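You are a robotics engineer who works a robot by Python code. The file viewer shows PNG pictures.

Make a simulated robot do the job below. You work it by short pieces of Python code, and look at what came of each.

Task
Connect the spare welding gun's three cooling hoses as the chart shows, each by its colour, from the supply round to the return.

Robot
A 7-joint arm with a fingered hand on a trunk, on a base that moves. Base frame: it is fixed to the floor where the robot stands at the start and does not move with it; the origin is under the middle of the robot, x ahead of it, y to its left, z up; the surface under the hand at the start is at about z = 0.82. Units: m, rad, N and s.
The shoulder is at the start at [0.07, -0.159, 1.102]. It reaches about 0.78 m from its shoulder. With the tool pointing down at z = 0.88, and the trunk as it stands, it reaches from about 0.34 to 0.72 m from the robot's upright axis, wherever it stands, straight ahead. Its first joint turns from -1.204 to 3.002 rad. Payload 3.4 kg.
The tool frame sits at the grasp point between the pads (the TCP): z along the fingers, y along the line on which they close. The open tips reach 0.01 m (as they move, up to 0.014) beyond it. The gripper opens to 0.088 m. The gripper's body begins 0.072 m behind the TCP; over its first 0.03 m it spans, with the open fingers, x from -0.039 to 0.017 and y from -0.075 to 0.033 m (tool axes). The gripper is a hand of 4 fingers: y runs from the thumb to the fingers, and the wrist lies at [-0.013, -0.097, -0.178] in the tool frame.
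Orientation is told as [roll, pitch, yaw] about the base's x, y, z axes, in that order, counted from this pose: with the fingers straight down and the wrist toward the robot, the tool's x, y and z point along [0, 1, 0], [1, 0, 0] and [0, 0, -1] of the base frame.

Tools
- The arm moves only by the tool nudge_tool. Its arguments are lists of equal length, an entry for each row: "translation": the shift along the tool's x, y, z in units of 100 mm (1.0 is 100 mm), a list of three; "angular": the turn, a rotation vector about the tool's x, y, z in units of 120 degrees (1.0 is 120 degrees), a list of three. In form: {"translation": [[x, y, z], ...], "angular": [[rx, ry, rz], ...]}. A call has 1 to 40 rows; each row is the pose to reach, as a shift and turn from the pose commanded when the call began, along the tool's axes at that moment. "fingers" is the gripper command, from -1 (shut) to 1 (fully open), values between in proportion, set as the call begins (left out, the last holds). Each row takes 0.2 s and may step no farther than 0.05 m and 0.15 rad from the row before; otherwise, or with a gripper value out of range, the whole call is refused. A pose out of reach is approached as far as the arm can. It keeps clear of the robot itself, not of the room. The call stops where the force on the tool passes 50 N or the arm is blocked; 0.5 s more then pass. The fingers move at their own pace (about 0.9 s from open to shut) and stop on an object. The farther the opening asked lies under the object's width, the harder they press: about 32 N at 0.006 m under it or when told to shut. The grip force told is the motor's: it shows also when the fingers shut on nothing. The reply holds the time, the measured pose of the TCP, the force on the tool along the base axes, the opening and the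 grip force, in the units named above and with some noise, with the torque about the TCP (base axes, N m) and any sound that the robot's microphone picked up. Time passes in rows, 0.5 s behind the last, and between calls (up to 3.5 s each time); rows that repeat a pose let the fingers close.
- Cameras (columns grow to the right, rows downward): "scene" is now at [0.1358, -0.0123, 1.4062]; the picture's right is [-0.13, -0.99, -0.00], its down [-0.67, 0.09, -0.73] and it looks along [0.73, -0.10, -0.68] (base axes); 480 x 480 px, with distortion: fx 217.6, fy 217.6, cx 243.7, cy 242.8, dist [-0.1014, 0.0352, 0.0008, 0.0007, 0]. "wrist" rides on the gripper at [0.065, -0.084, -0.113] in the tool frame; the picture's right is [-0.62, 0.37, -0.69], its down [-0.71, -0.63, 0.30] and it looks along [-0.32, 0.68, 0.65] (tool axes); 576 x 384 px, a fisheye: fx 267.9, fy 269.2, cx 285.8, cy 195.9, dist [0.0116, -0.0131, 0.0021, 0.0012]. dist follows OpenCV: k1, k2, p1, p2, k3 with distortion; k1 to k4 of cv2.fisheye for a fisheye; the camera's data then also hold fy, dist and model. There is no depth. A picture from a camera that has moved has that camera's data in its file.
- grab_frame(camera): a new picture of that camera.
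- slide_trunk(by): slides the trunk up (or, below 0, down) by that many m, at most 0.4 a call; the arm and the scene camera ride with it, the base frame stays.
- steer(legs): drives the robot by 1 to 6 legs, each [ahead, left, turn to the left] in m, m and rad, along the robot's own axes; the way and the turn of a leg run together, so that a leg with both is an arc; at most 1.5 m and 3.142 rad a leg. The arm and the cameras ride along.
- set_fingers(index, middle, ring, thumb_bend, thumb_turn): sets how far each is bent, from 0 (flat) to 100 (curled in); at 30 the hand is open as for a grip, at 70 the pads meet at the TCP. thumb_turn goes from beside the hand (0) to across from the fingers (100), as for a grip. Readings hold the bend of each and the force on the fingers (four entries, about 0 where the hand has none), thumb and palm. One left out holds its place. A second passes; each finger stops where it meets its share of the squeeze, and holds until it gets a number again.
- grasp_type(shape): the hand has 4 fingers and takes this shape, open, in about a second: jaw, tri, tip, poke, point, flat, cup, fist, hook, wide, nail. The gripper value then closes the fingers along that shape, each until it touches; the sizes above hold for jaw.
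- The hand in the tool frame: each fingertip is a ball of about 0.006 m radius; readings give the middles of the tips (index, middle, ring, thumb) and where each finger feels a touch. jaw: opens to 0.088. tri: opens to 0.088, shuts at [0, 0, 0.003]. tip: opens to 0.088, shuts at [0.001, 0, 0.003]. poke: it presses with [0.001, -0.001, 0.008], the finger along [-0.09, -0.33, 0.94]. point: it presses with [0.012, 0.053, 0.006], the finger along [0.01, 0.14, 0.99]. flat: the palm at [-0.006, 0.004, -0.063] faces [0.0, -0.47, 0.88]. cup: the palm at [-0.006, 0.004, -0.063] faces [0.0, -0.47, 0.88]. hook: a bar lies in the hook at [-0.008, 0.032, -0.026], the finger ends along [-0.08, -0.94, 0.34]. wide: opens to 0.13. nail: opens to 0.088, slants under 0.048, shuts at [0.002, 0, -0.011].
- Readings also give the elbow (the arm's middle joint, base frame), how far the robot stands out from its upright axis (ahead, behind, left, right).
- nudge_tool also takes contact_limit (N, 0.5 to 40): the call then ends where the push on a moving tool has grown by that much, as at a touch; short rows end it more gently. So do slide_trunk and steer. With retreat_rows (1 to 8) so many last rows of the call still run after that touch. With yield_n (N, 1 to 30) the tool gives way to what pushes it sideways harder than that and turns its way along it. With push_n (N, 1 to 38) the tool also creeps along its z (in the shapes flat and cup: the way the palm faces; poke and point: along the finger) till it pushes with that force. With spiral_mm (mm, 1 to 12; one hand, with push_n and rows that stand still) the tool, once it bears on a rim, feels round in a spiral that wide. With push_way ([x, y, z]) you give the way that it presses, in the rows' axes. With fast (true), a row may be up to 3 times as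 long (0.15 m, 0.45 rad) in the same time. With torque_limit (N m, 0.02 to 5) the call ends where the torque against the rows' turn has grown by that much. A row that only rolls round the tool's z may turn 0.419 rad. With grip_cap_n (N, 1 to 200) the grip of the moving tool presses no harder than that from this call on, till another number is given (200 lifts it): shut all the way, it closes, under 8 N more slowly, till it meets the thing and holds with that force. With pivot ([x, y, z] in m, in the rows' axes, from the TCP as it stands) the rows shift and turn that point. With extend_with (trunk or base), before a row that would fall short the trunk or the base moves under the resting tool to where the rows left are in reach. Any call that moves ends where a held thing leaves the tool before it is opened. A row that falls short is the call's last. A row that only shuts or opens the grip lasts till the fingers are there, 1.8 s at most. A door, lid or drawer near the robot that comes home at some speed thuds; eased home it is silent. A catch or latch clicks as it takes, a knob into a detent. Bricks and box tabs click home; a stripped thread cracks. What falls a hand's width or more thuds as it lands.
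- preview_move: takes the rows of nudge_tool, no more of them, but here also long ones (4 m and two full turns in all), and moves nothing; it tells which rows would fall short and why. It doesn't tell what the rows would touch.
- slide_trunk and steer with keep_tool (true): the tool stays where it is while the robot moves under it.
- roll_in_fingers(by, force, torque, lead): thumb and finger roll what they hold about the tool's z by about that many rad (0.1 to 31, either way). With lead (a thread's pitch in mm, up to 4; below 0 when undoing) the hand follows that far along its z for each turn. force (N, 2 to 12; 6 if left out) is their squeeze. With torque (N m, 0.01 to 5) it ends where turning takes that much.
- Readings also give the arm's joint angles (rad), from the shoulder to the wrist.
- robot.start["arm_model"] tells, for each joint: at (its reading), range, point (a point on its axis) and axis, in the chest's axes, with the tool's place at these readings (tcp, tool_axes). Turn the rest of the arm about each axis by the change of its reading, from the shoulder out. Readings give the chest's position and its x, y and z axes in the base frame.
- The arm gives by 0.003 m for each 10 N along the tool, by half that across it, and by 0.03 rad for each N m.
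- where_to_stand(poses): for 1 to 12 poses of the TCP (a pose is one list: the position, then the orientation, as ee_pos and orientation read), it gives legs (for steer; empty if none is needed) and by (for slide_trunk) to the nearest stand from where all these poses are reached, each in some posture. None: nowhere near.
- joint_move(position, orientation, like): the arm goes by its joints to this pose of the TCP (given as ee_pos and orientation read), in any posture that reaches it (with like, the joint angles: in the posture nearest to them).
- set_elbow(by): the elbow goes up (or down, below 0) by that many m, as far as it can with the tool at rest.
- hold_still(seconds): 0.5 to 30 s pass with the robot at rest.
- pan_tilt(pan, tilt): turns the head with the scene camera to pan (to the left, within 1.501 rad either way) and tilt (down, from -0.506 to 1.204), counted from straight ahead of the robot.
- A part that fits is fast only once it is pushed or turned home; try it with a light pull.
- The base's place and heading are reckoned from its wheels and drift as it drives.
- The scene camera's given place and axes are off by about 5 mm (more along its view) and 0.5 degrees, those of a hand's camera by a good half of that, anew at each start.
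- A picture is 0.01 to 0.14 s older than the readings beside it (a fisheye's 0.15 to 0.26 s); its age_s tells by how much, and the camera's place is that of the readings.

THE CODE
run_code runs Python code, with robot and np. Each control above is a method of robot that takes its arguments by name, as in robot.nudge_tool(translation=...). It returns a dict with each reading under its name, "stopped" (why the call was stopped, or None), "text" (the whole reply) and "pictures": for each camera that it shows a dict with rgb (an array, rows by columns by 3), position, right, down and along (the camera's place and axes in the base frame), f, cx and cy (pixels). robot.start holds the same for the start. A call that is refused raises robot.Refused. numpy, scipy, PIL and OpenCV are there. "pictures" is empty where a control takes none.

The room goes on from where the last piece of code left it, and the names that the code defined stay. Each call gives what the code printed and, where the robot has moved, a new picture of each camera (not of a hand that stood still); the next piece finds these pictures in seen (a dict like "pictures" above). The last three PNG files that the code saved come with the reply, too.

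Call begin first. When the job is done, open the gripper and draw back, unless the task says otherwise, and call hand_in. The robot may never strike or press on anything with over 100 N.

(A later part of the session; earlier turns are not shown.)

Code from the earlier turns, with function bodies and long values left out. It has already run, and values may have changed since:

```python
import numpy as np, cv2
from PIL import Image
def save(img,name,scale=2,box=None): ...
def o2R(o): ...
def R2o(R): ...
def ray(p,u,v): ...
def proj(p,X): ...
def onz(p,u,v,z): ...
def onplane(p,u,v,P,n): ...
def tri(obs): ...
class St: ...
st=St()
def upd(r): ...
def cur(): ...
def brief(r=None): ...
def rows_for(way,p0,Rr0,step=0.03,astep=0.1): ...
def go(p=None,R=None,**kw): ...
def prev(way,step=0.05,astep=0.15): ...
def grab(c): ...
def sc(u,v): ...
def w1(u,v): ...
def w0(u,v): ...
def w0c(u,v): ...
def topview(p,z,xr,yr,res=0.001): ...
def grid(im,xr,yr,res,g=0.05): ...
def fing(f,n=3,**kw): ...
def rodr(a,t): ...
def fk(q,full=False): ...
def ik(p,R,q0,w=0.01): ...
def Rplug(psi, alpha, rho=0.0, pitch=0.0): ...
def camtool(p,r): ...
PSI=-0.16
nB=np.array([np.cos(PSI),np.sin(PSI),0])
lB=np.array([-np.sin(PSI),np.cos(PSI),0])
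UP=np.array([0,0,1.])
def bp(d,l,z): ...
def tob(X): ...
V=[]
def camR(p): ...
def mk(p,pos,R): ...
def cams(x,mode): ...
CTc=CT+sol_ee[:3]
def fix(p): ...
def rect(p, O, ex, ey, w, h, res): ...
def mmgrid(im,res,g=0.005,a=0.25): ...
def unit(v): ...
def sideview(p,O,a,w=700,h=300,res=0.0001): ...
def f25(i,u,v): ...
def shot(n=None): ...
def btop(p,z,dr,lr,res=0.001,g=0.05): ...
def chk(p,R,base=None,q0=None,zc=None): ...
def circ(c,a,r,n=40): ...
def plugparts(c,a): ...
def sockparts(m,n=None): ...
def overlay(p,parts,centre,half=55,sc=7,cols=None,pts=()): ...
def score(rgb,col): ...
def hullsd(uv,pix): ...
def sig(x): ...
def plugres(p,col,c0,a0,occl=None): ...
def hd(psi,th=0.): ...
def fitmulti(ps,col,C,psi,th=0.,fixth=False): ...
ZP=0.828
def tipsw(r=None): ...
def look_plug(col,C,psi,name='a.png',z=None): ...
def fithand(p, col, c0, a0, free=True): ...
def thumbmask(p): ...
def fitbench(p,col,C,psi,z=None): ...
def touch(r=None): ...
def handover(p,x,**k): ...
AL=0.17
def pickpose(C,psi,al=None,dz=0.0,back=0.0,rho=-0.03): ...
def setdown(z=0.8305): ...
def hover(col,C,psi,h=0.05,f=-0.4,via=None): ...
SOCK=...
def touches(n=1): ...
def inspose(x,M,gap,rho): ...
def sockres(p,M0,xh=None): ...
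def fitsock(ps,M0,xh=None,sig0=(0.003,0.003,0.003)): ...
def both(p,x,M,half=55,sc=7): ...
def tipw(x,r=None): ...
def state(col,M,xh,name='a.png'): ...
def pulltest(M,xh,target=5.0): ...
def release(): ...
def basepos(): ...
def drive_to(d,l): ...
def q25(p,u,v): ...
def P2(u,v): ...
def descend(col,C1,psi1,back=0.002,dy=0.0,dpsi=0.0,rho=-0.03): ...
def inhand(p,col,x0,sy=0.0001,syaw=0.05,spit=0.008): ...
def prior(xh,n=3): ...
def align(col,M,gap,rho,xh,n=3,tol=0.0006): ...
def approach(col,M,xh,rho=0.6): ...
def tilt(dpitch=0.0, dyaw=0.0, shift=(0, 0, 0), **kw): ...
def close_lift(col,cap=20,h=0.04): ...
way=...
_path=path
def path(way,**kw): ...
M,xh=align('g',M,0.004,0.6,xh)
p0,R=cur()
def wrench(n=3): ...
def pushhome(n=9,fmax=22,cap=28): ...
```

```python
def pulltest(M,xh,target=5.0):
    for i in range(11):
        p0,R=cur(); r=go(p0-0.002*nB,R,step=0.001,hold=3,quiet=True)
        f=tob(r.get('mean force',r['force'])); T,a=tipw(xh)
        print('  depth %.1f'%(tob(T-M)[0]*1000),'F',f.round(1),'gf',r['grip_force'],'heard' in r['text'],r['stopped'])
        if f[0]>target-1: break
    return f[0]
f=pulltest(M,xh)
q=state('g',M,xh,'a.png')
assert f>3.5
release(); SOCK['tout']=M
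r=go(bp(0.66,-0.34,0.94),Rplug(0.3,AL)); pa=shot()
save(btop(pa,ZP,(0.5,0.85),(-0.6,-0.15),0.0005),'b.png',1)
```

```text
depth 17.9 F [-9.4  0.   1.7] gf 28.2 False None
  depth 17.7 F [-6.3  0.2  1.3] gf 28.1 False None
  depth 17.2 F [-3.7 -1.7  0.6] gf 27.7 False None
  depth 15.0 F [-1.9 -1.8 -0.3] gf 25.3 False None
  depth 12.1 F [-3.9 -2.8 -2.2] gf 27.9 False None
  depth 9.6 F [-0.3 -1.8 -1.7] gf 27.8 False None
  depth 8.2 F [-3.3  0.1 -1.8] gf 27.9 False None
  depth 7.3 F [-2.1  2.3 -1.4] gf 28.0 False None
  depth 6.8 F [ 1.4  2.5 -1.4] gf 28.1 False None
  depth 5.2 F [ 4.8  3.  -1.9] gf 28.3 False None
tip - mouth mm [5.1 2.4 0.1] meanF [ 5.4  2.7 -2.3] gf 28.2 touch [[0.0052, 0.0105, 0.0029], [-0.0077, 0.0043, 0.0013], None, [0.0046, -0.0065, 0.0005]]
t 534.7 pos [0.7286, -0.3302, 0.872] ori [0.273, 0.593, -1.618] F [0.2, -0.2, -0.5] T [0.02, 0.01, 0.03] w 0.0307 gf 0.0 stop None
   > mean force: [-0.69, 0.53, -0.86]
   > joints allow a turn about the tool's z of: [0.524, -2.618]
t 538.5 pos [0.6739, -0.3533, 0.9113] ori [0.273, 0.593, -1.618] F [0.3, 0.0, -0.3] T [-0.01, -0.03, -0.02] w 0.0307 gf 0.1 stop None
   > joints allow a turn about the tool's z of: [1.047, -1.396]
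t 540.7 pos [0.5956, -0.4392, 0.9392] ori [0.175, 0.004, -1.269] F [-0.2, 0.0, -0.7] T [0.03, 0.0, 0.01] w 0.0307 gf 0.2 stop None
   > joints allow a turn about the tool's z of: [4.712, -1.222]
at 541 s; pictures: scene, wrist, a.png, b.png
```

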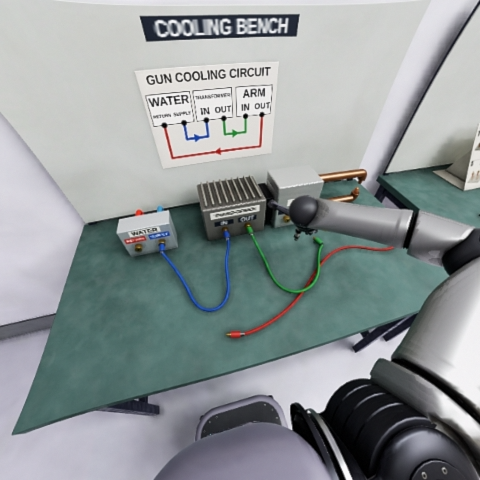

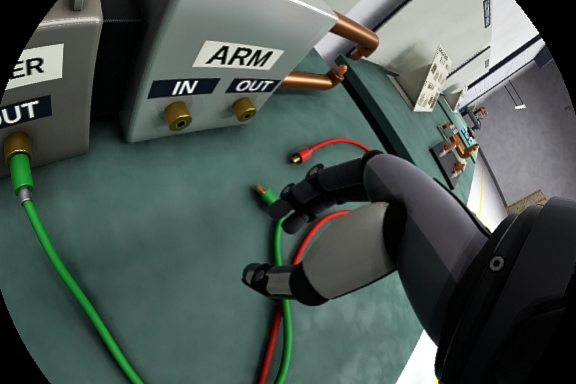

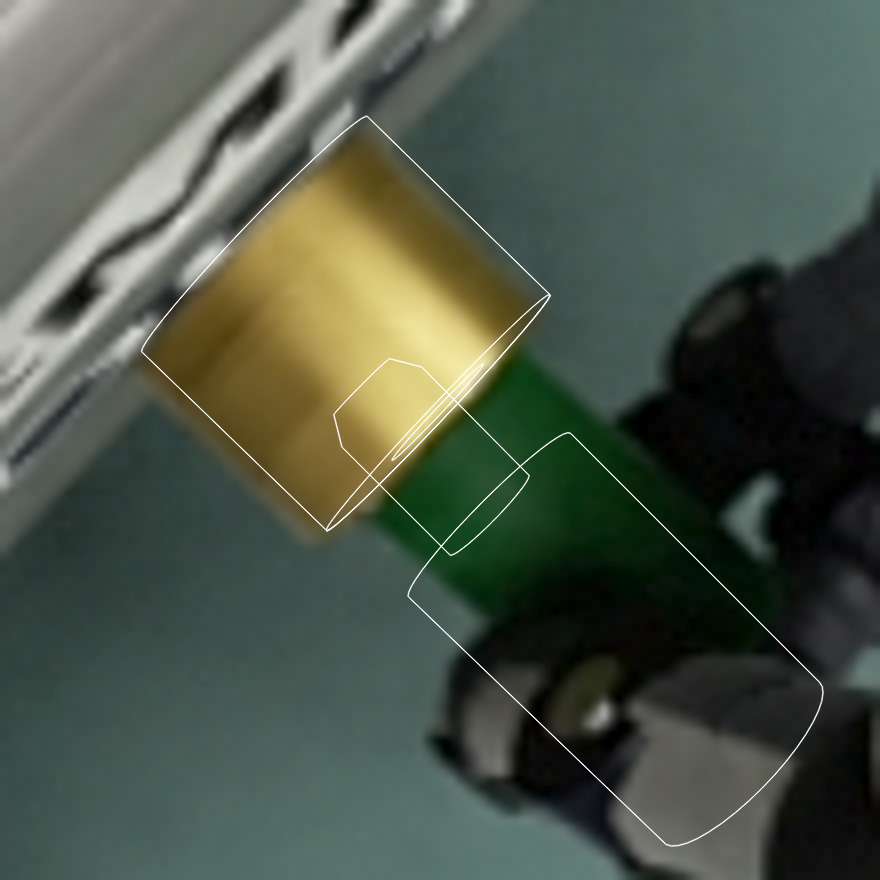

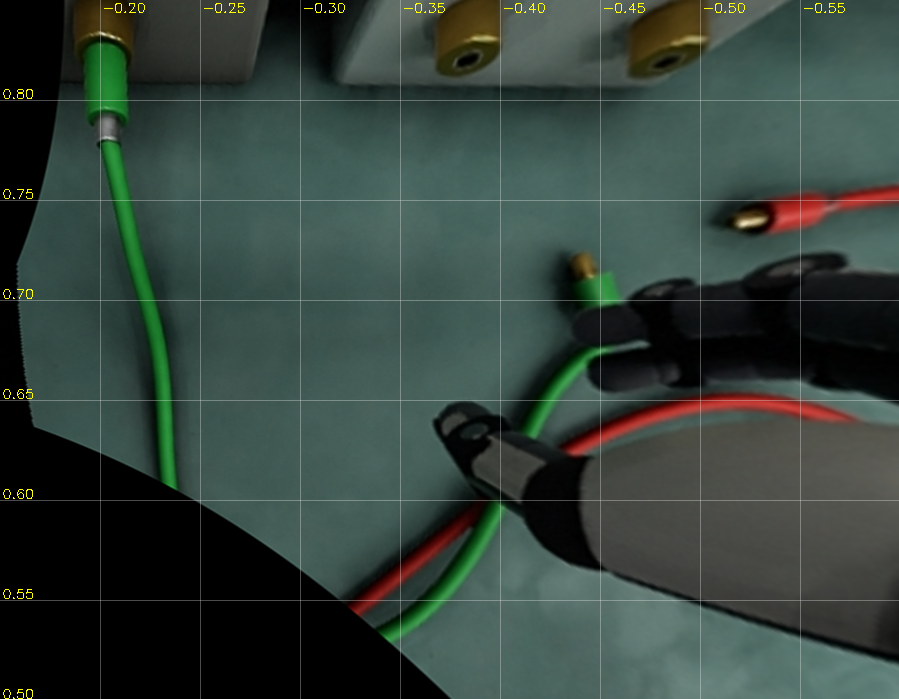

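```python
pA=pa
C=bp(0.698,-0.448,ZP); psi=0.35+PSI
p,R=pickpose(C,psi); print('camera',tob(p+R@CTc))
prev([(p+[0,0,0.05]-0.02*R[:,1],R),(p,R),inspose(np.array([.002,0,.003,0,AL]),bp(0.794,-0.361,0.869),-0.015,0.6)])
C1,psi1=hover('g',C,psi,f=-0.4); pB=fix(V[-1])
```

```text
camera [ 0.7084 -0.3525  0.9496]
every row is in reach
fingertips at the last pose, as now bent (base frame): [[0.719, -0.501, 0.859], [0.706, -0.498, 0.856], [0.683, -0.498, 0.911], [0.718, -0.463, 0.882]]
t 542.6 pos [0.6154, -0.5361, 0.8815] ori [0.164, -0.031, -1.378] F [-0.9, -0.5, -0.4] T [0.01, 0.0, 0.01] w 0.026 gf 0.1 stop None
   > joints allow a turn about the tool's z of: [1.396, -1.047]
fit [ 0.6189 -0.5576  0.828 ] 0.194 moved mm 4.2 rms 0.08
at 543 s; pictures: scene, wrist, a.png
```

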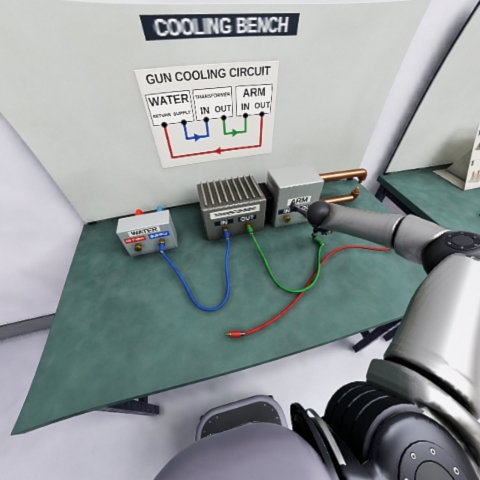

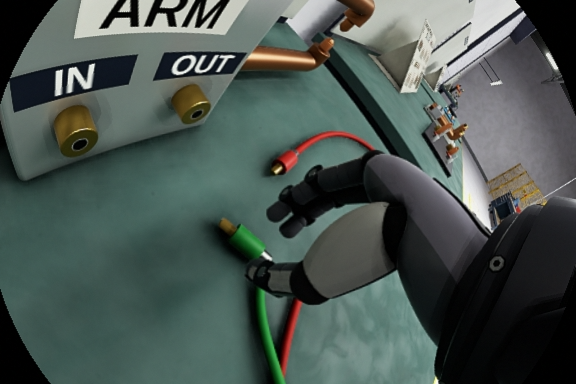

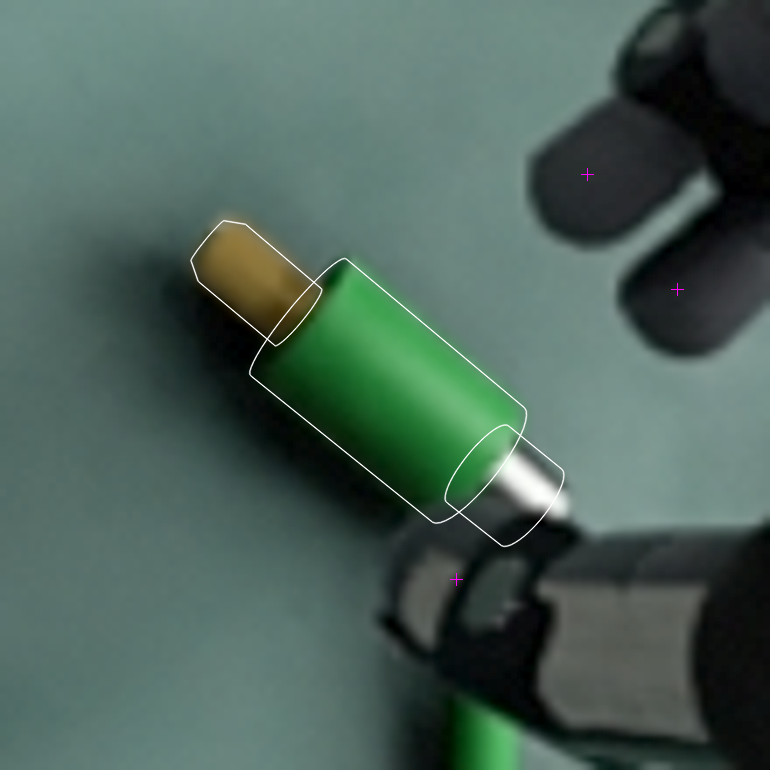

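```python
for k,l in (('ain',-0.361),('aout',-0.4445)):
    SOCK[k]=fitsock([pA,pB],bp(0.794,l,0.869),sig0=(0.005,0.005,0.002))
im=rect(pA,bp(0.811,-0.40,0.93),-lB,-UP,900,900,0.00025); save(mmgrid(im,0.00025,0.01),'b.png',1)
C3,psi3=descend('g',C1,psi1,back=0.003)
```

```text
socket [ 0.7964 -0.3633  0.8641] shift mm [ 2.4 -2.3 -4.9] rad 0.0119 rms 0.131
socket [ 0.7964 -0.4495  0.8636] shift mm [ 2.4 -5.  -5.4] rad 0.0118 rms 0.143
fit [ 0.6175 -0.5593  0.828 ] 0.187 moved mm 2.3 rms 0.1
t 548.6 pos [0.6142, -0.5584, 0.8306] ori [0.172, -0.036, -1.379] F [-0.1, -1.1, 4.4] T [0.03, 0.03, 0.01] w 0.0273 gf 0.0 stop None
   > touch: [-, [-0.0117, 0.0179, 0.01], -, [-0.0056, -0.0213, 0.0082]]
   > joints allow a turn about the tool's z of: [1.222, -1.047]
fit [ 0.6171 -0.561   0.828 ] 0.26 moved mm 1.7 rms 0.16
plug in tool [0.0019 0.0032 0.0033] dpsi 0.07376064798250656
t 549.1 pos [0.6141, -0.5583, 0.8308] ori [0.171, -0.035, -1.378] F [-0.9, 0.4, 4.8] T [0.07, 0.04, 0.01] w 0.026 gf 0.0 stop None
   > mean force: [-0.73, 0.17, 4.64]
   > touch: [-, -, -, [-0.0052, -0.0204, 0.0093]]
[0.8294 0.8273 0.872  0.8272]
at 549 s; pictures: scene, wrist, b.png, a.png
```

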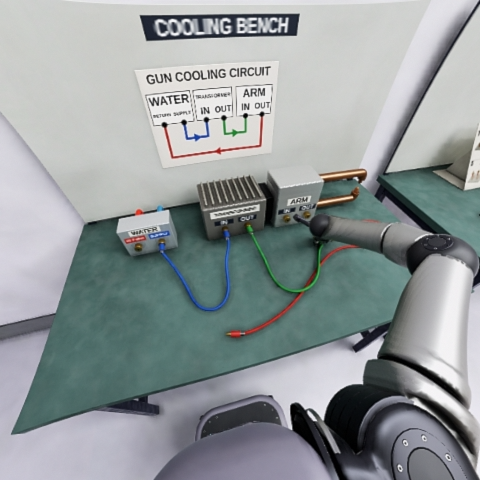

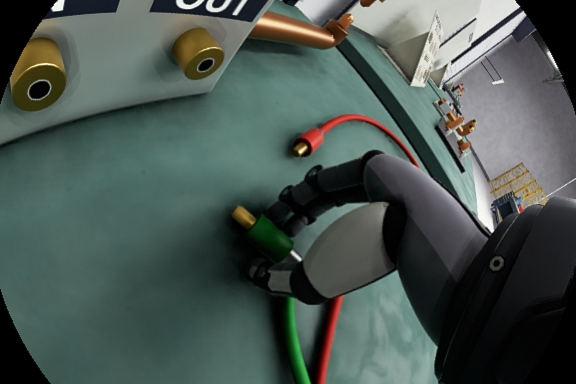

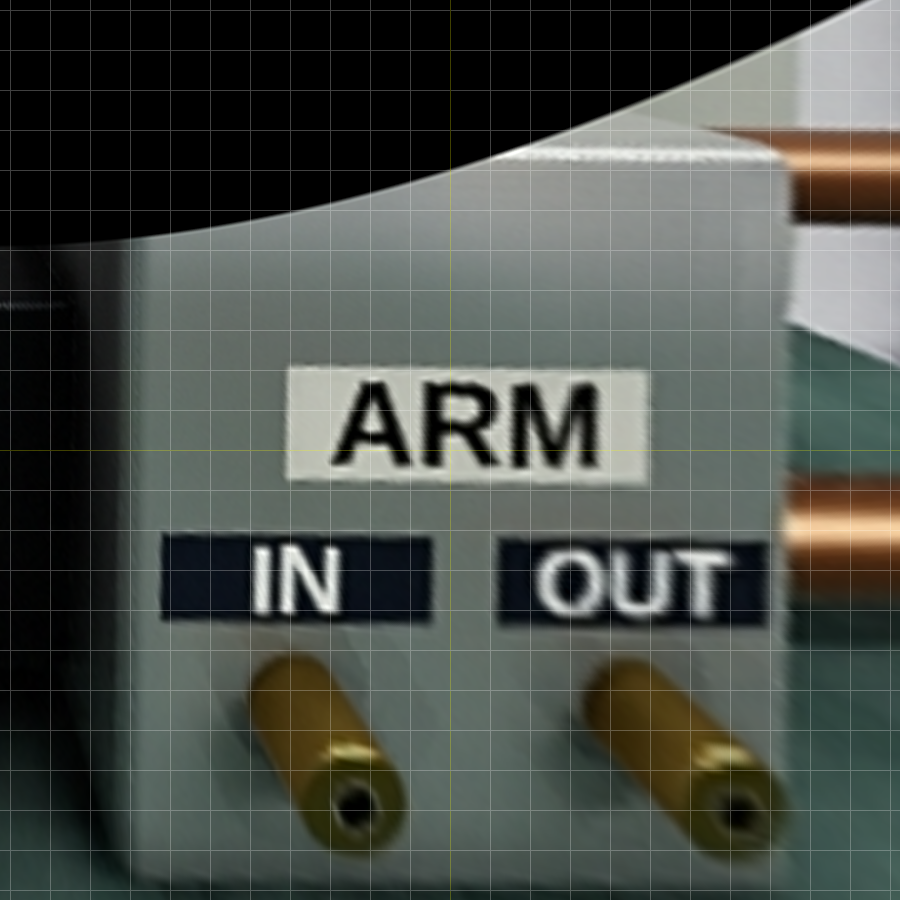

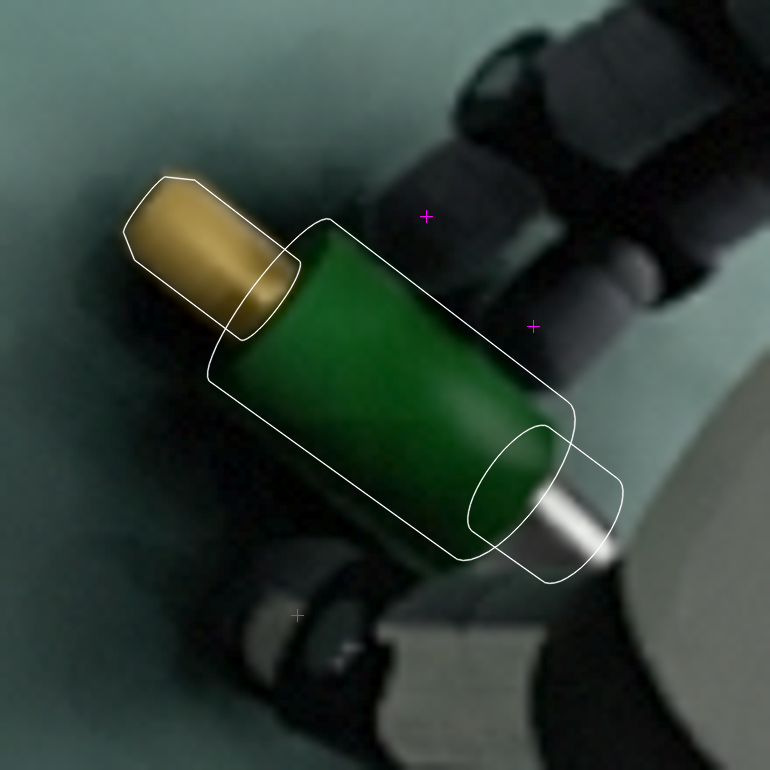

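```python
xh=close_lift('g')
save(Image.open('a.png').convert('RGB').__array__(),'c.png',0.7)
assert st.r['grip_force']>8
M=bp(0.794,-0.362,0.8688)
M,xh=approach('g',M,xh)
```

```text
t 551.8 pos [0.6163, -0.5575, 0.8303] ori [0.173, -0.035, -1.378] F [0.6, 0.0, 3.7] T [-0.01, 0.03, -0.01] w 0.0107 gf 20.4 stop None
   > mean force: [-0.28, 0.48, 3.88]
   > touch: [[0.0073, 0.0086, 0.0039], [-0.0094, 0.0084, 0.0026], -, [-0.0003, -0.0082, 0.0031]]
   > joints allow a turn about the tool's z of: [1.222, -1.047]
in hand [ 0.0012  0.001   0.0029 -0.0713  0.1699] tip [ 0.0266 -0.0008  0.0072] rms 0.204
  centre height on bench 0.8277068045684921
t 554.8 pos [0.6149, -0.5575, 0.8699] ori [0.171, -0.035, -1.38] F [-0.4, -0.9, -0.3] T [-0.02, -0.02, -0.02] w 0.01 gf 14.4 stop None
   > touch: [[0.0067, 0.0079, 0.0029], [-0.0073, 0.0088, 0.0027], -, [0.0002, -0.0092, 0.0036]]
   > joints allow a turn about the tool's z of: [1.222, -0.873]
touch [ 0.0072  0.0081  0.0032 -0.0069  0.0079  0.003   0.0003 -0.0089  0.0031] yaw by touch 0.012 y0 0.0009
in hand [ 0.0013  0.0009  0.0043 -0.0684  0.1751] tip [ 0.0267 -0.0008  0.0088] rms 0.179
Traceback (most recent call last):
  File "code86", line 3, in <module>
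    save(Image.open('a.png').convert('RGB').__array__(),'c.png',0.7)
         ^^^^^^^^^^^^^^^^^^^^^^^^^^^^^^^^^^^^^^^^^^^^
AttributeError: 'Image' object has no attribute '__array__'
at 557 s; pictures: scene, wrist, a.png
```

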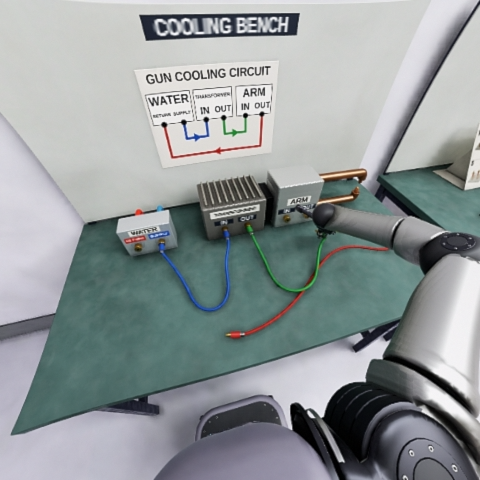

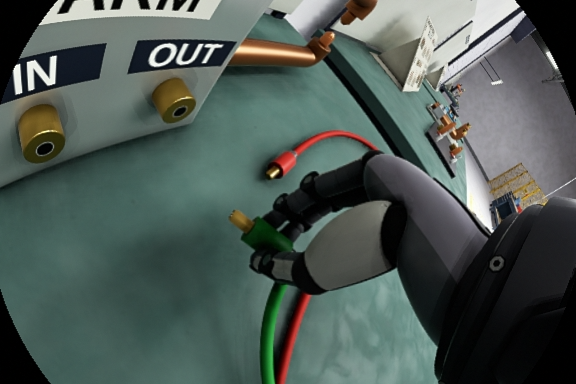

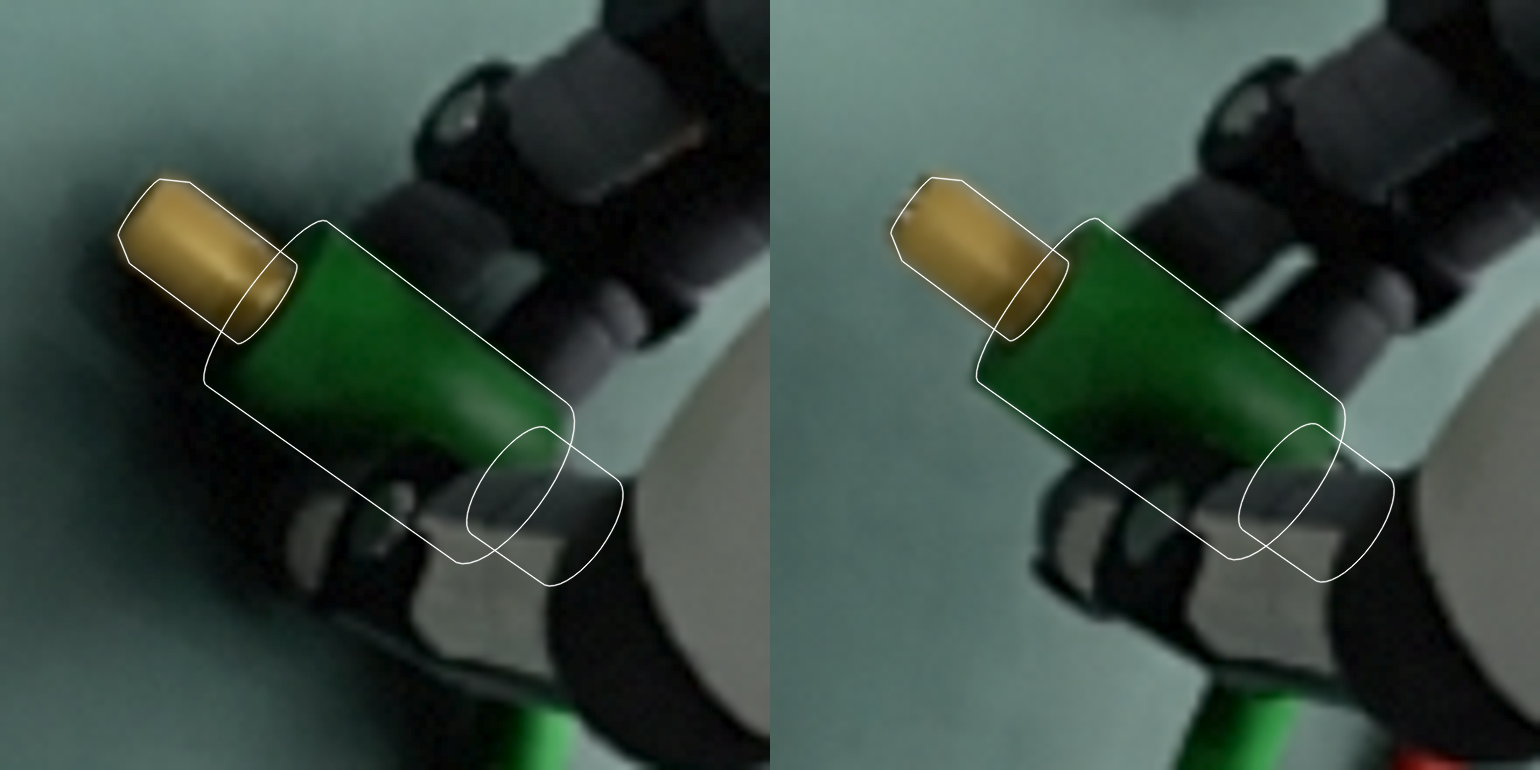

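```python
PIT=0.2
def prior(xh,n=3):
    t=touches(n); x0=xh.copy(); x0[4]=PIT
    yi=t[0,1]+xh[3]*(xh[0]-t[0,0])-0.0082; yt=t[2,1]+xh[3]*(xh[0]-t[2,0])+0.0082
    x0[1]=(yi+yt)/2+0.0011; print('touch',t.ravel(),'yaw by touch',round((t[0,1]-t[1,1])/(t[0,0]-t[1,0]),3),'y0',round(x0[1],4))
    return x0
M=bp(0.794,-0.362,0.8688)
M,xh=approach('g',M,xh)
```

```text
touch [ 0.0067  0.0071  0.0031 -0.0069  0.0076  0.0019 -0.0002 -0.0091  0.0027] yaw by touch -0.034 y0 0.0002
in hand [ 0.0015  0.0003  0.0035 -0.0491  0.1998] tip [ 0.0268 -0.001   0.0087] rms 0.184
t 561.1 pos [0.6543, -0.4736, 0.8705] ori [0.199, 0.104, -1.781] F [0.0, 0.2, -0.6] T [0.02, 0.04, 0.04] w 0.0102 gf 14.1 stop None
   > touch: [[0.0059, 0.0071, 0.003], [-0.008, 0.0078, 0.0028], -, [0.0004, -0.0099, 0.0021]]
   > joints allow a turn about the tool's z of: [0.873, -1.571]
t 563.8 pos [0.6697, -0.4772, 0.8718] ori [0.173, 0.597, -1.789] F [0.6, 0.0, 0.1] T [-0.01, -0.02, 0.0] w 0.0102 gf 13.8 stop None
   > touch: [[0.0066, 0.0067, 0.0031], [-0.0086, 0.0072, 0.0029], -, [-0.0006, -0.0085, 0.0034]]
   > joints allow a turn about the tool's z of: [0.349, -1.222]
in hand [ 0.001   0.0003  0.0043 -0.0182  0.1969] tip [ 0.0263 -0.0002  0.0093] rms 0.222
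socket [ 0.7941 -0.3629  0.8691] shift mm [ 0.1 -0.9  0.3] rad 0.0116 rms 0.145
socket [ 0.793  -0.3622  0.8691] shift mm [-1.  -0.2  0.3] rad 0.0116 rms 0.085
socket [ 0.7931 -0.3622  0.8706] shift mm [-0.9 -0.2  1.8] rad 0.0115 rms 0.111
at 564 s; pictures: scene, wrist, a.png
```

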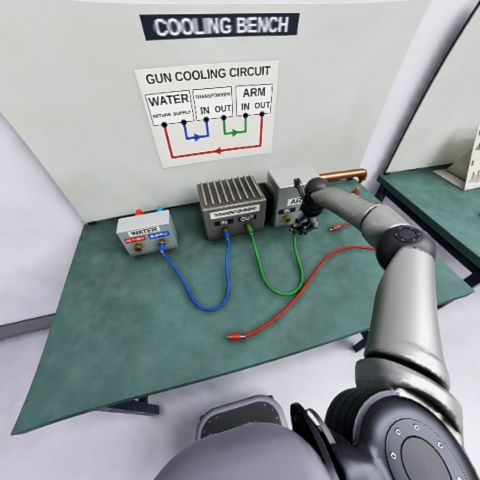

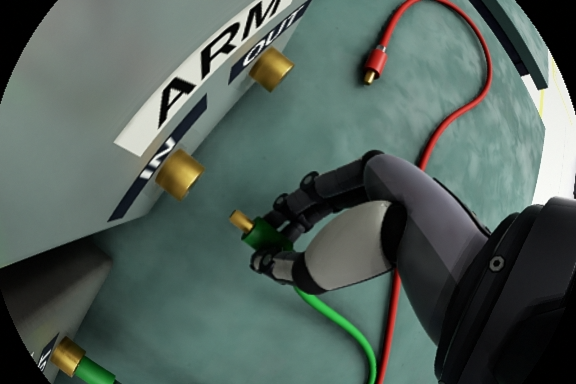

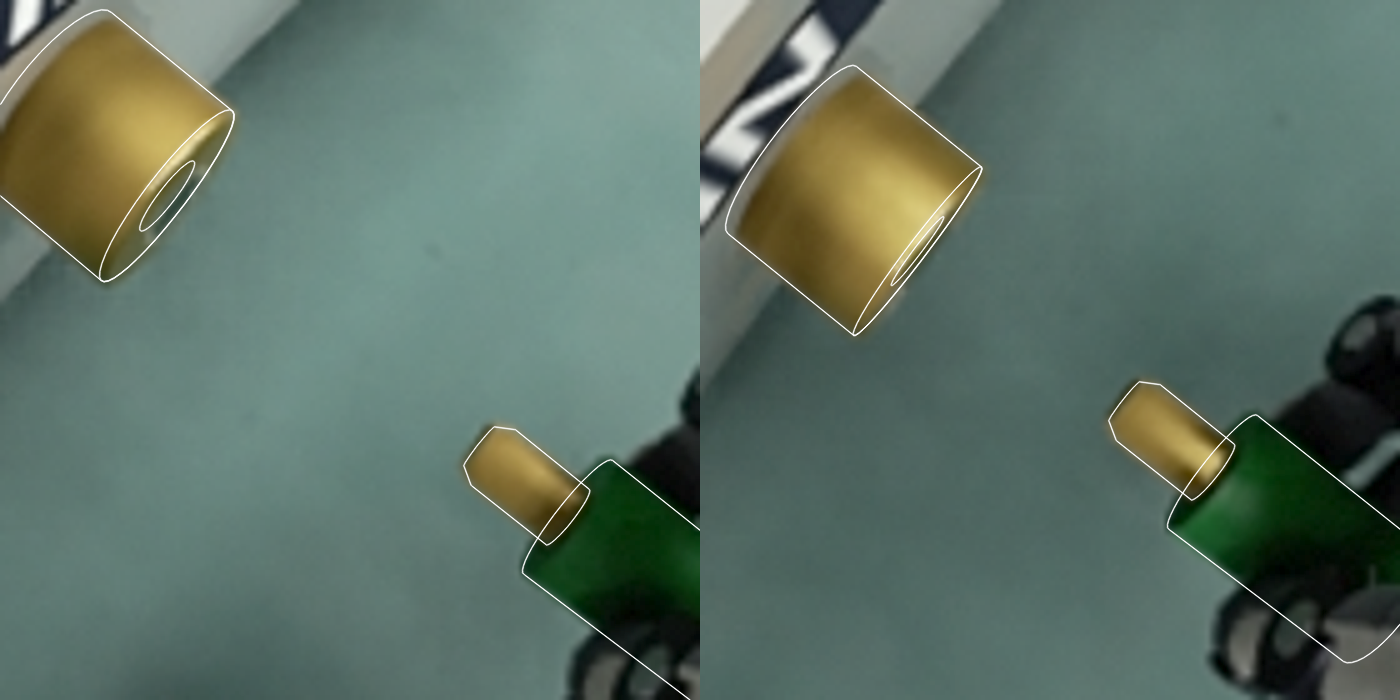

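```python
M[2]=0.869
M,xh=align('g',M,0.005,0.6,xh)
p0,R=cur(); r=go(p0+0.012*nB,R,step=0.001,contact_limit=5)
q=state('g',M,xh,'b.png'); print('camera',tob(q['position']))
```

```text
touch [ 0.0066  0.0066  0.0029 -0.0085  0.0077  0.0025  0.0001 -0.0087  0.0034] yaw by touch -0.073 y0 0.0001
in hand [0.0006 0.0001 0.0045 0.0075 0.199 ] tip [0.0259 0.0003 0.0096] rms 0.251
socket [ 0.7931 -0.3627  0.869 ] shift mm [ 0.  -0.5  0. ] rad 0.0116 rms 0.079
   tip - mouth (d,l,z) mm [-3.8 -0.8 -2. ] axis [ 0.9996 -0.019  -0.0207] camera [ 0.8039 -0.3667  1.0181]
in hand [ 0.0007  0.0001  0.0045 -0.0001  0.1991] tip [0.026  0.0001 0.0096] rms 0.223
socket [ 0.793  -0.3606  0.8691] shift mm [-0.1  2.1  0. ] rad 0.0116 rms 0.084
   tip - mouth (d,l,z) mm [-5.7  1.2  0.8] axis [1.     0.0033 0.0024] camera [ 0.7989 -0.3628  1.0211]
in hand [ 0.0008  0.0001  0.0044 -0.002   0.1988] tip [0.0261 0.0001 0.0095] rms 0.226
socket [ 0.7925 -0.3624  0.8691] shift mm [-0.5 -1.9 -0. ] rad 0.0115 rms 0.081
   tip - mouth (d,l,z) mm [-5.   0.3 -2.4] axis [1.     0.0072 0.003 ] camera [ 0.7993 -0.3658  1.0176]
t 572.7 pos [0.6978, -0.4833, 0.8717] ori [0.2, 0.603, -1.725] F [-2.5, 0.4, -1.7] T [-0.01, -0.02, -0.02] w 0.0101 gf 20.1 stop stopped in row 9: the force on the tool changed by as much as was asked; the commanded pose now lies on the row's line, as far along as the tool got
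   > touch: [[0.0066, 0.0068, 0.0031], [-0.009, 0.0079, 0.0029], -, [-0.0016, -0.0087, 0.0029]]
   > joints allow a turn about the tool's z of: [0.175, -1.222]
   > stopped in row 9: the force on the tool changed by as much as was asked; the commanded pose now lies on the row's line, as far along as the tool got
tip - mouth mm [ 0.5 -0.8 -0.5] meanF [-3.3 -0.4 -0.6] gf 19.9 touch [[0.0075, 0.0069, 0.0034], [-0.0088, 0.0078, 0.0038], None, [-0.0011, -0.0091, 0.0027]]
camera [ 0.8049 -0.3668  1.0196]
at 573 s; pictures: scene, wrist, a.png, b.png
```

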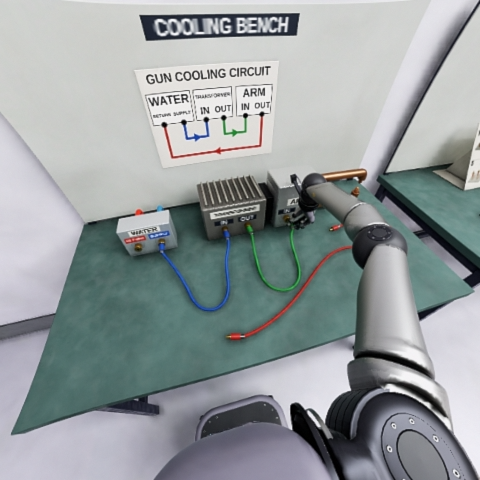

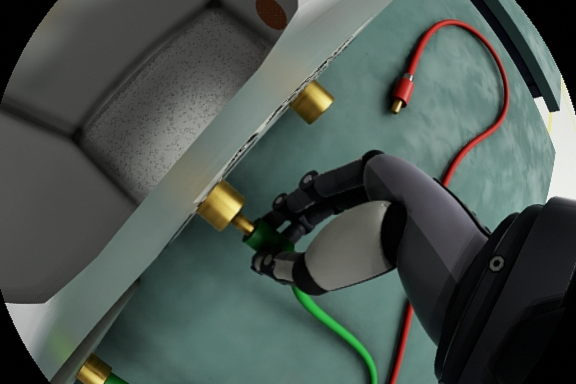

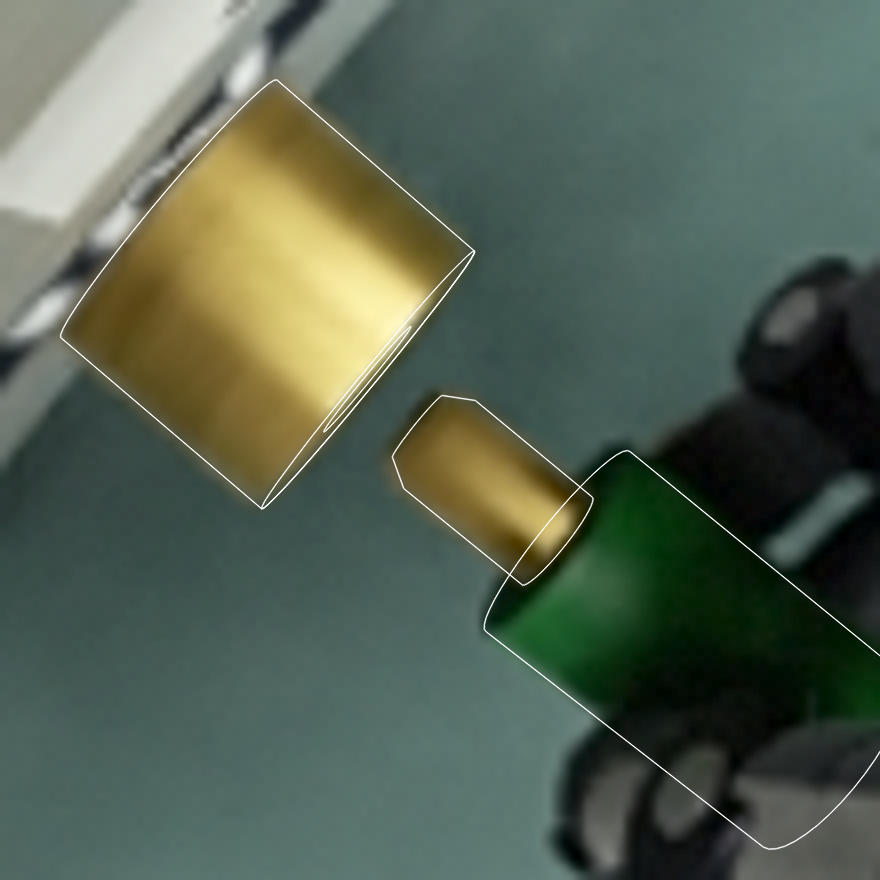

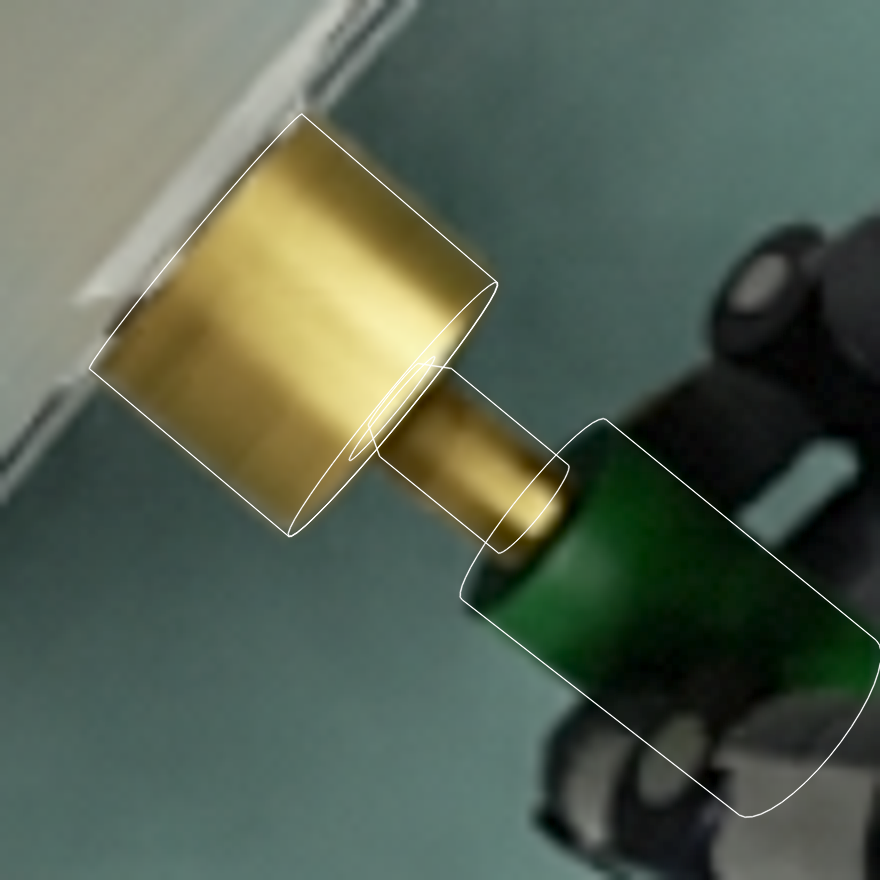

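```python
p0,R=cur(); go(p0-0.005*nB,R,step=0.001,quiet=True)
p0,R=cur(); go(p0-0.0022*UP,R,step=0.001,quiet=True)
q=state('g',M,xh,'a.png')
p0,R=cur(); r=go(p0+0.012*nB,R,step=0.001,contact_limit=5)
q=state('g',M,xh,'b.png'); print('camera',tob(q['position']))
```

```text
tip - mouth mm [-3.7  0.1 -1.2] meanF [ 0.3 -0.  -0.1] gf 13.9 touch [[0.0068, 0.0071, 0.003], [-0.0072, 0.0072, 0.0034], None, [-0.0001, -0.0096, 0.0031]]
t 579.0 pos [0.7019, -0.4835, 0.8706] ori [0.203, 0.603, -1.725] F [-1.9, -0.1, -1.2] T [0.03, -0.04, -0.02] w 0.0101 gf 19.9 stop stopped in row 12: the force on the tool changed by as much as was asked; the commanded pose now lies on the row's line, as far along as the tool got
   > touch: [[0.0066, 0.0069, 0.0033], [-0.008, 0.008, 0.0027], -, [-0.0008, -0.0085, 0.0036]]
   > joints allow a turn about the tool's z of: [0.175, -1.222]
   > stopped in row 12: the force on the tool changed by as much as was asked; the commanded pose now lies on the row's line, as far along as the tool got
tip - mouth mm [ 4.8 -0.7 -1.8] meanF [-1.7 -0.2  0.1] gf 14.5 touch [[0.0074, 0.0076, 0.0036], [-0.009, 0.0077, 0.0022], None, [-0.0009, -0.0093, 0.0038]]
camera [ 0.8088 -0.3669  1.0183]
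at 579 s; pictures: scene, wrist, a.png, b.png
```

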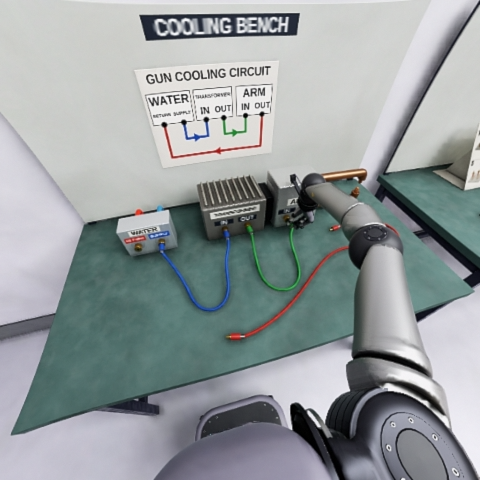

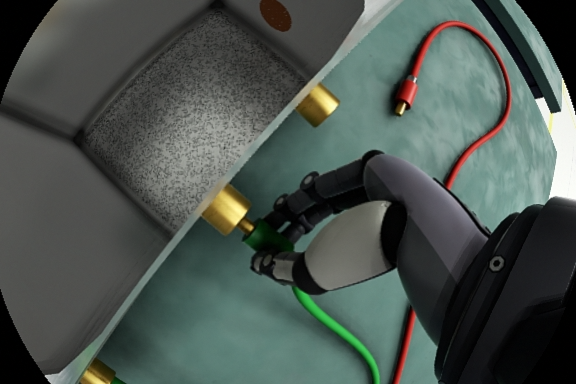

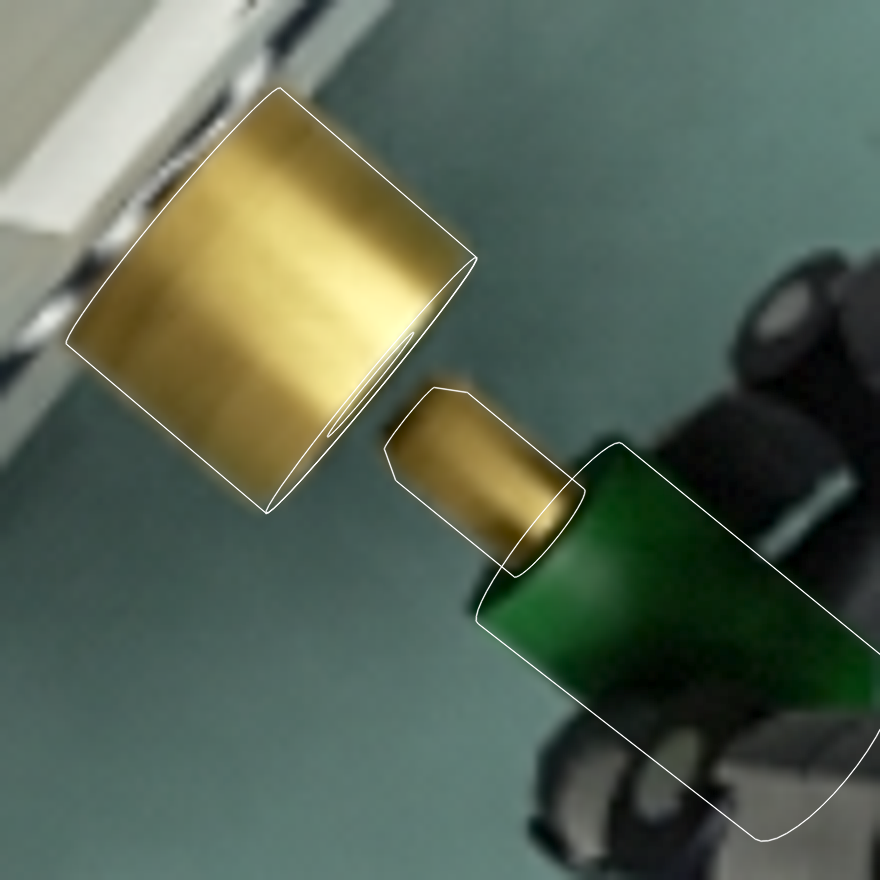

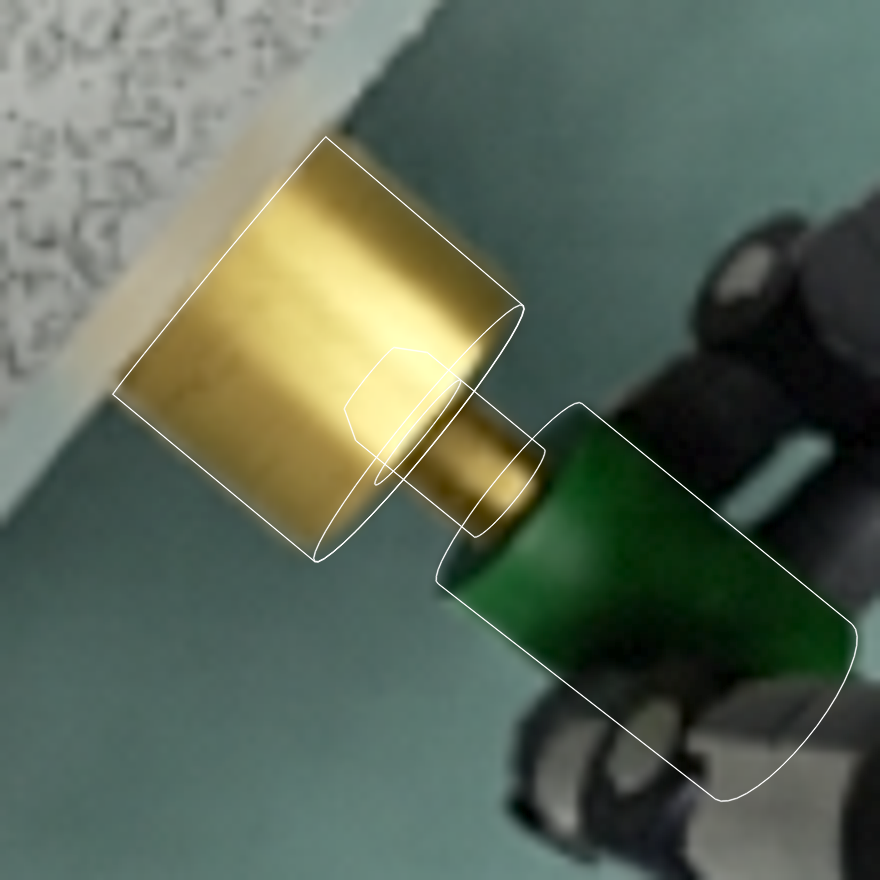

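```python
def pushhome(n=10,fmax=22,cap=28):
    st.snap=False; corr=(0,0,0,0); step=0.0025
    for i in range(n):
        r=tilt(corr[0],corr[1],(step,corr[2],corr[3]),contact_limit=12,quiet=True,grip_cap_n=cap)
        if 'heard' in r['text']: print('   heard',r['text'].split('heard')[-1]); st.snap=True
        if r['stopped']: print('   ',r['stopped'])
        F,T=wrench(3)
        if st.snap or F[0]<-fmax or st.r['grip_force']<5 or np.abs(T).max()>0.3: break
        db=lambda v,t: np.sign(v)*max(abs(v)-t,0)
        corr=(np.clip(db(T[1],0.012)*0.9,-.025,.025),np.clip(db(T[2],0.012)*0.6,-.025,.025),np.clip(db(F[1],0.6)*0.0004,-.001,.001),np.clip(db(F[2],0.6)*0.0004,-.001,.001))
        step=0.0025 if F[0]>-15 else 0.001
    return st.snap
ok=pushhome()
q=state('g',M,xh,'a.png'); print('camera',tob(q['position']))
```

```text
stopped in row 4: the force on the tool changed by as much as was asked; the commanded pose now lies on the row's line, as far along as the tool got
F [-3.5  0.   1.7] T [-0.004  0.045 -0.088] tip-mouth [ 2.2 -2.5 -5.2] gf 28.2 ori [0.184, 0.6, -1.741]
F [-8.7 -1.1 -1. ] T [-0.015  0.012 -0.081] tip-mouth [ 3.  -2.5 -5.7] gf 28.0 ori [0.152, 0.594, -1.783]
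F [-13.9   0.4  -0.7] T [-0.021  0.044 -0.137] tip-mouth [ 3.7 -2.6 -6.2] gf 27.6 ori [0.143, 0.595, -1.818]
F [-18.6  -1.4  -1.2] T [-0.035  0.015 -0.14 ] tip-mouth [ 4.2 -3.5 -5.7] gf 28.0 ori [0.108, 0.589, -1.86]
F [-19.2  -1.3  -1.3] T [-0.031  0.062 -0.095] tip-mouth [ 4.4 -4.1 -5.7] gf 27.2 ori [0.106, 0.59, -1.882]
F [-15.9  -2.7  -0.1] T [-0.061  0.065 -0.075] tip-mouth [ 5.1 -5.3 -6. ] gf 28.0 ori [0.083, 0.59, -1.923]
Traceback (most recent call last):
  File "code90", line 5, in pushhome
    r=tilt(corr[0],corr[1],(step,corr[2],corr[3]),contact_limit=12,quiet=True,grip_cap_n=cap)
  File "code70", line 15, in tilt
    return go(piv+D@(p0-piv)+bp(*shift),D@R,step=0.0007,astep=0.012,**kw)
  File "code3", line 39, in go
    return path([(p,R)],**kw)
  File "code81", line 5, in path
    assert 'out of reach' not in r['text'],'fell short'
           ^^^^^^^^^^^^^^^^^^^^^^^^^^^^^^^
AssertionError: fell short
at 597 s; pictures: scene, wrist
```

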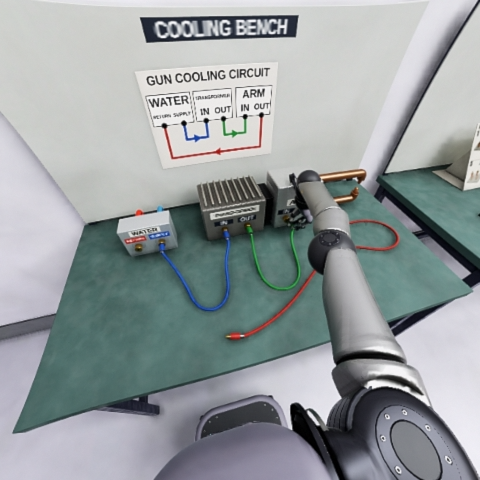

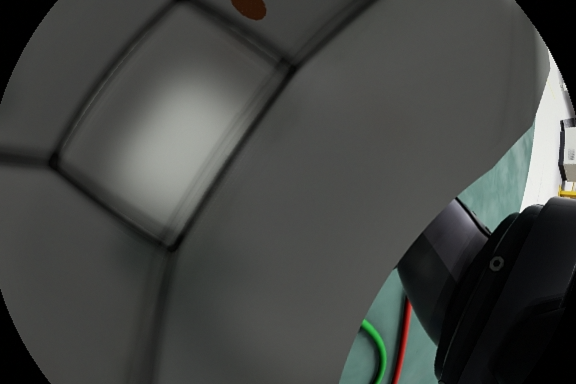

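```python
print(st.r['text'])
q=shot(); print('camera',tob(q['position'])); wrench(3)
save(seen['scene'],'a.png',8,(250,160,350,260))
```

```text
clock: 597.3
ee_pos: [0.7023, -0.4846, 0.8691]
orientation: [0.083, 0.59, -1.923]
force: [-15.1, 0.2, -1.3]
ft_torque: [-0.01, 0.12, -0.15]
gripper_width: 0.0063
grip_force: 28.6
shape: tri
bend: [65.0, 63.0, 100.0, 67.0, 100.0]
finger forces: [14.3, 29.7, 0.1, 0.1, 25.2, 0.1]
fingertips: [[0.0124, 0.0094, 0.0047], [-0.0082, 0.0143, 0.0044], [-0.0209, -0.0044, -0.0543], [-0.0034, -0.0099, 0.0011]]
touch: [[0.0117, 0.0072, 0.0027], [-0.0067, 0.0123, 0.0041], -, [-0.0021, -0.006, 0.0018]]
joint angles: [1.508, 0.429, 1.236, 0.208, 1.855, 1.374, -1.566]
elbow: [0.4157, -0.3477, 1.1]
out of reach, approached as far as the arm can: row 1 (row 1: the arm is stretched; short by 0.004 m and 0.017 rad)
joints allow a turn about the tool's z of: [0.0, 0.0]
trunk travel left (down, up): [-0.743, 0.097]
robot x, y, heading: [0.1292, -0.045, -0.173]
stands out: [0.715, 0.243, 0.255, 0.402]
chest position: [0.1262, -0.0473, 1.1225]
chest axes: [[0.9853, -0.1709, 0.0022], [0.1709, 0.9853, 0.002], [-0.0025, -0.0016, 1.0]]
head pan, tilt: [-0.251, 0.85]
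camera [ 0.8236 -0.3734  1.0122]
F [-16.3  -2.7  -0.4] T [-0.035  0.061 -0.071] tip-mouth [ 5.1 -5.3 -6. ] gf 28.3 ori [0.083, 0.59, -1.923]
at 599 s; pictures: scene, wrist, a.png
```

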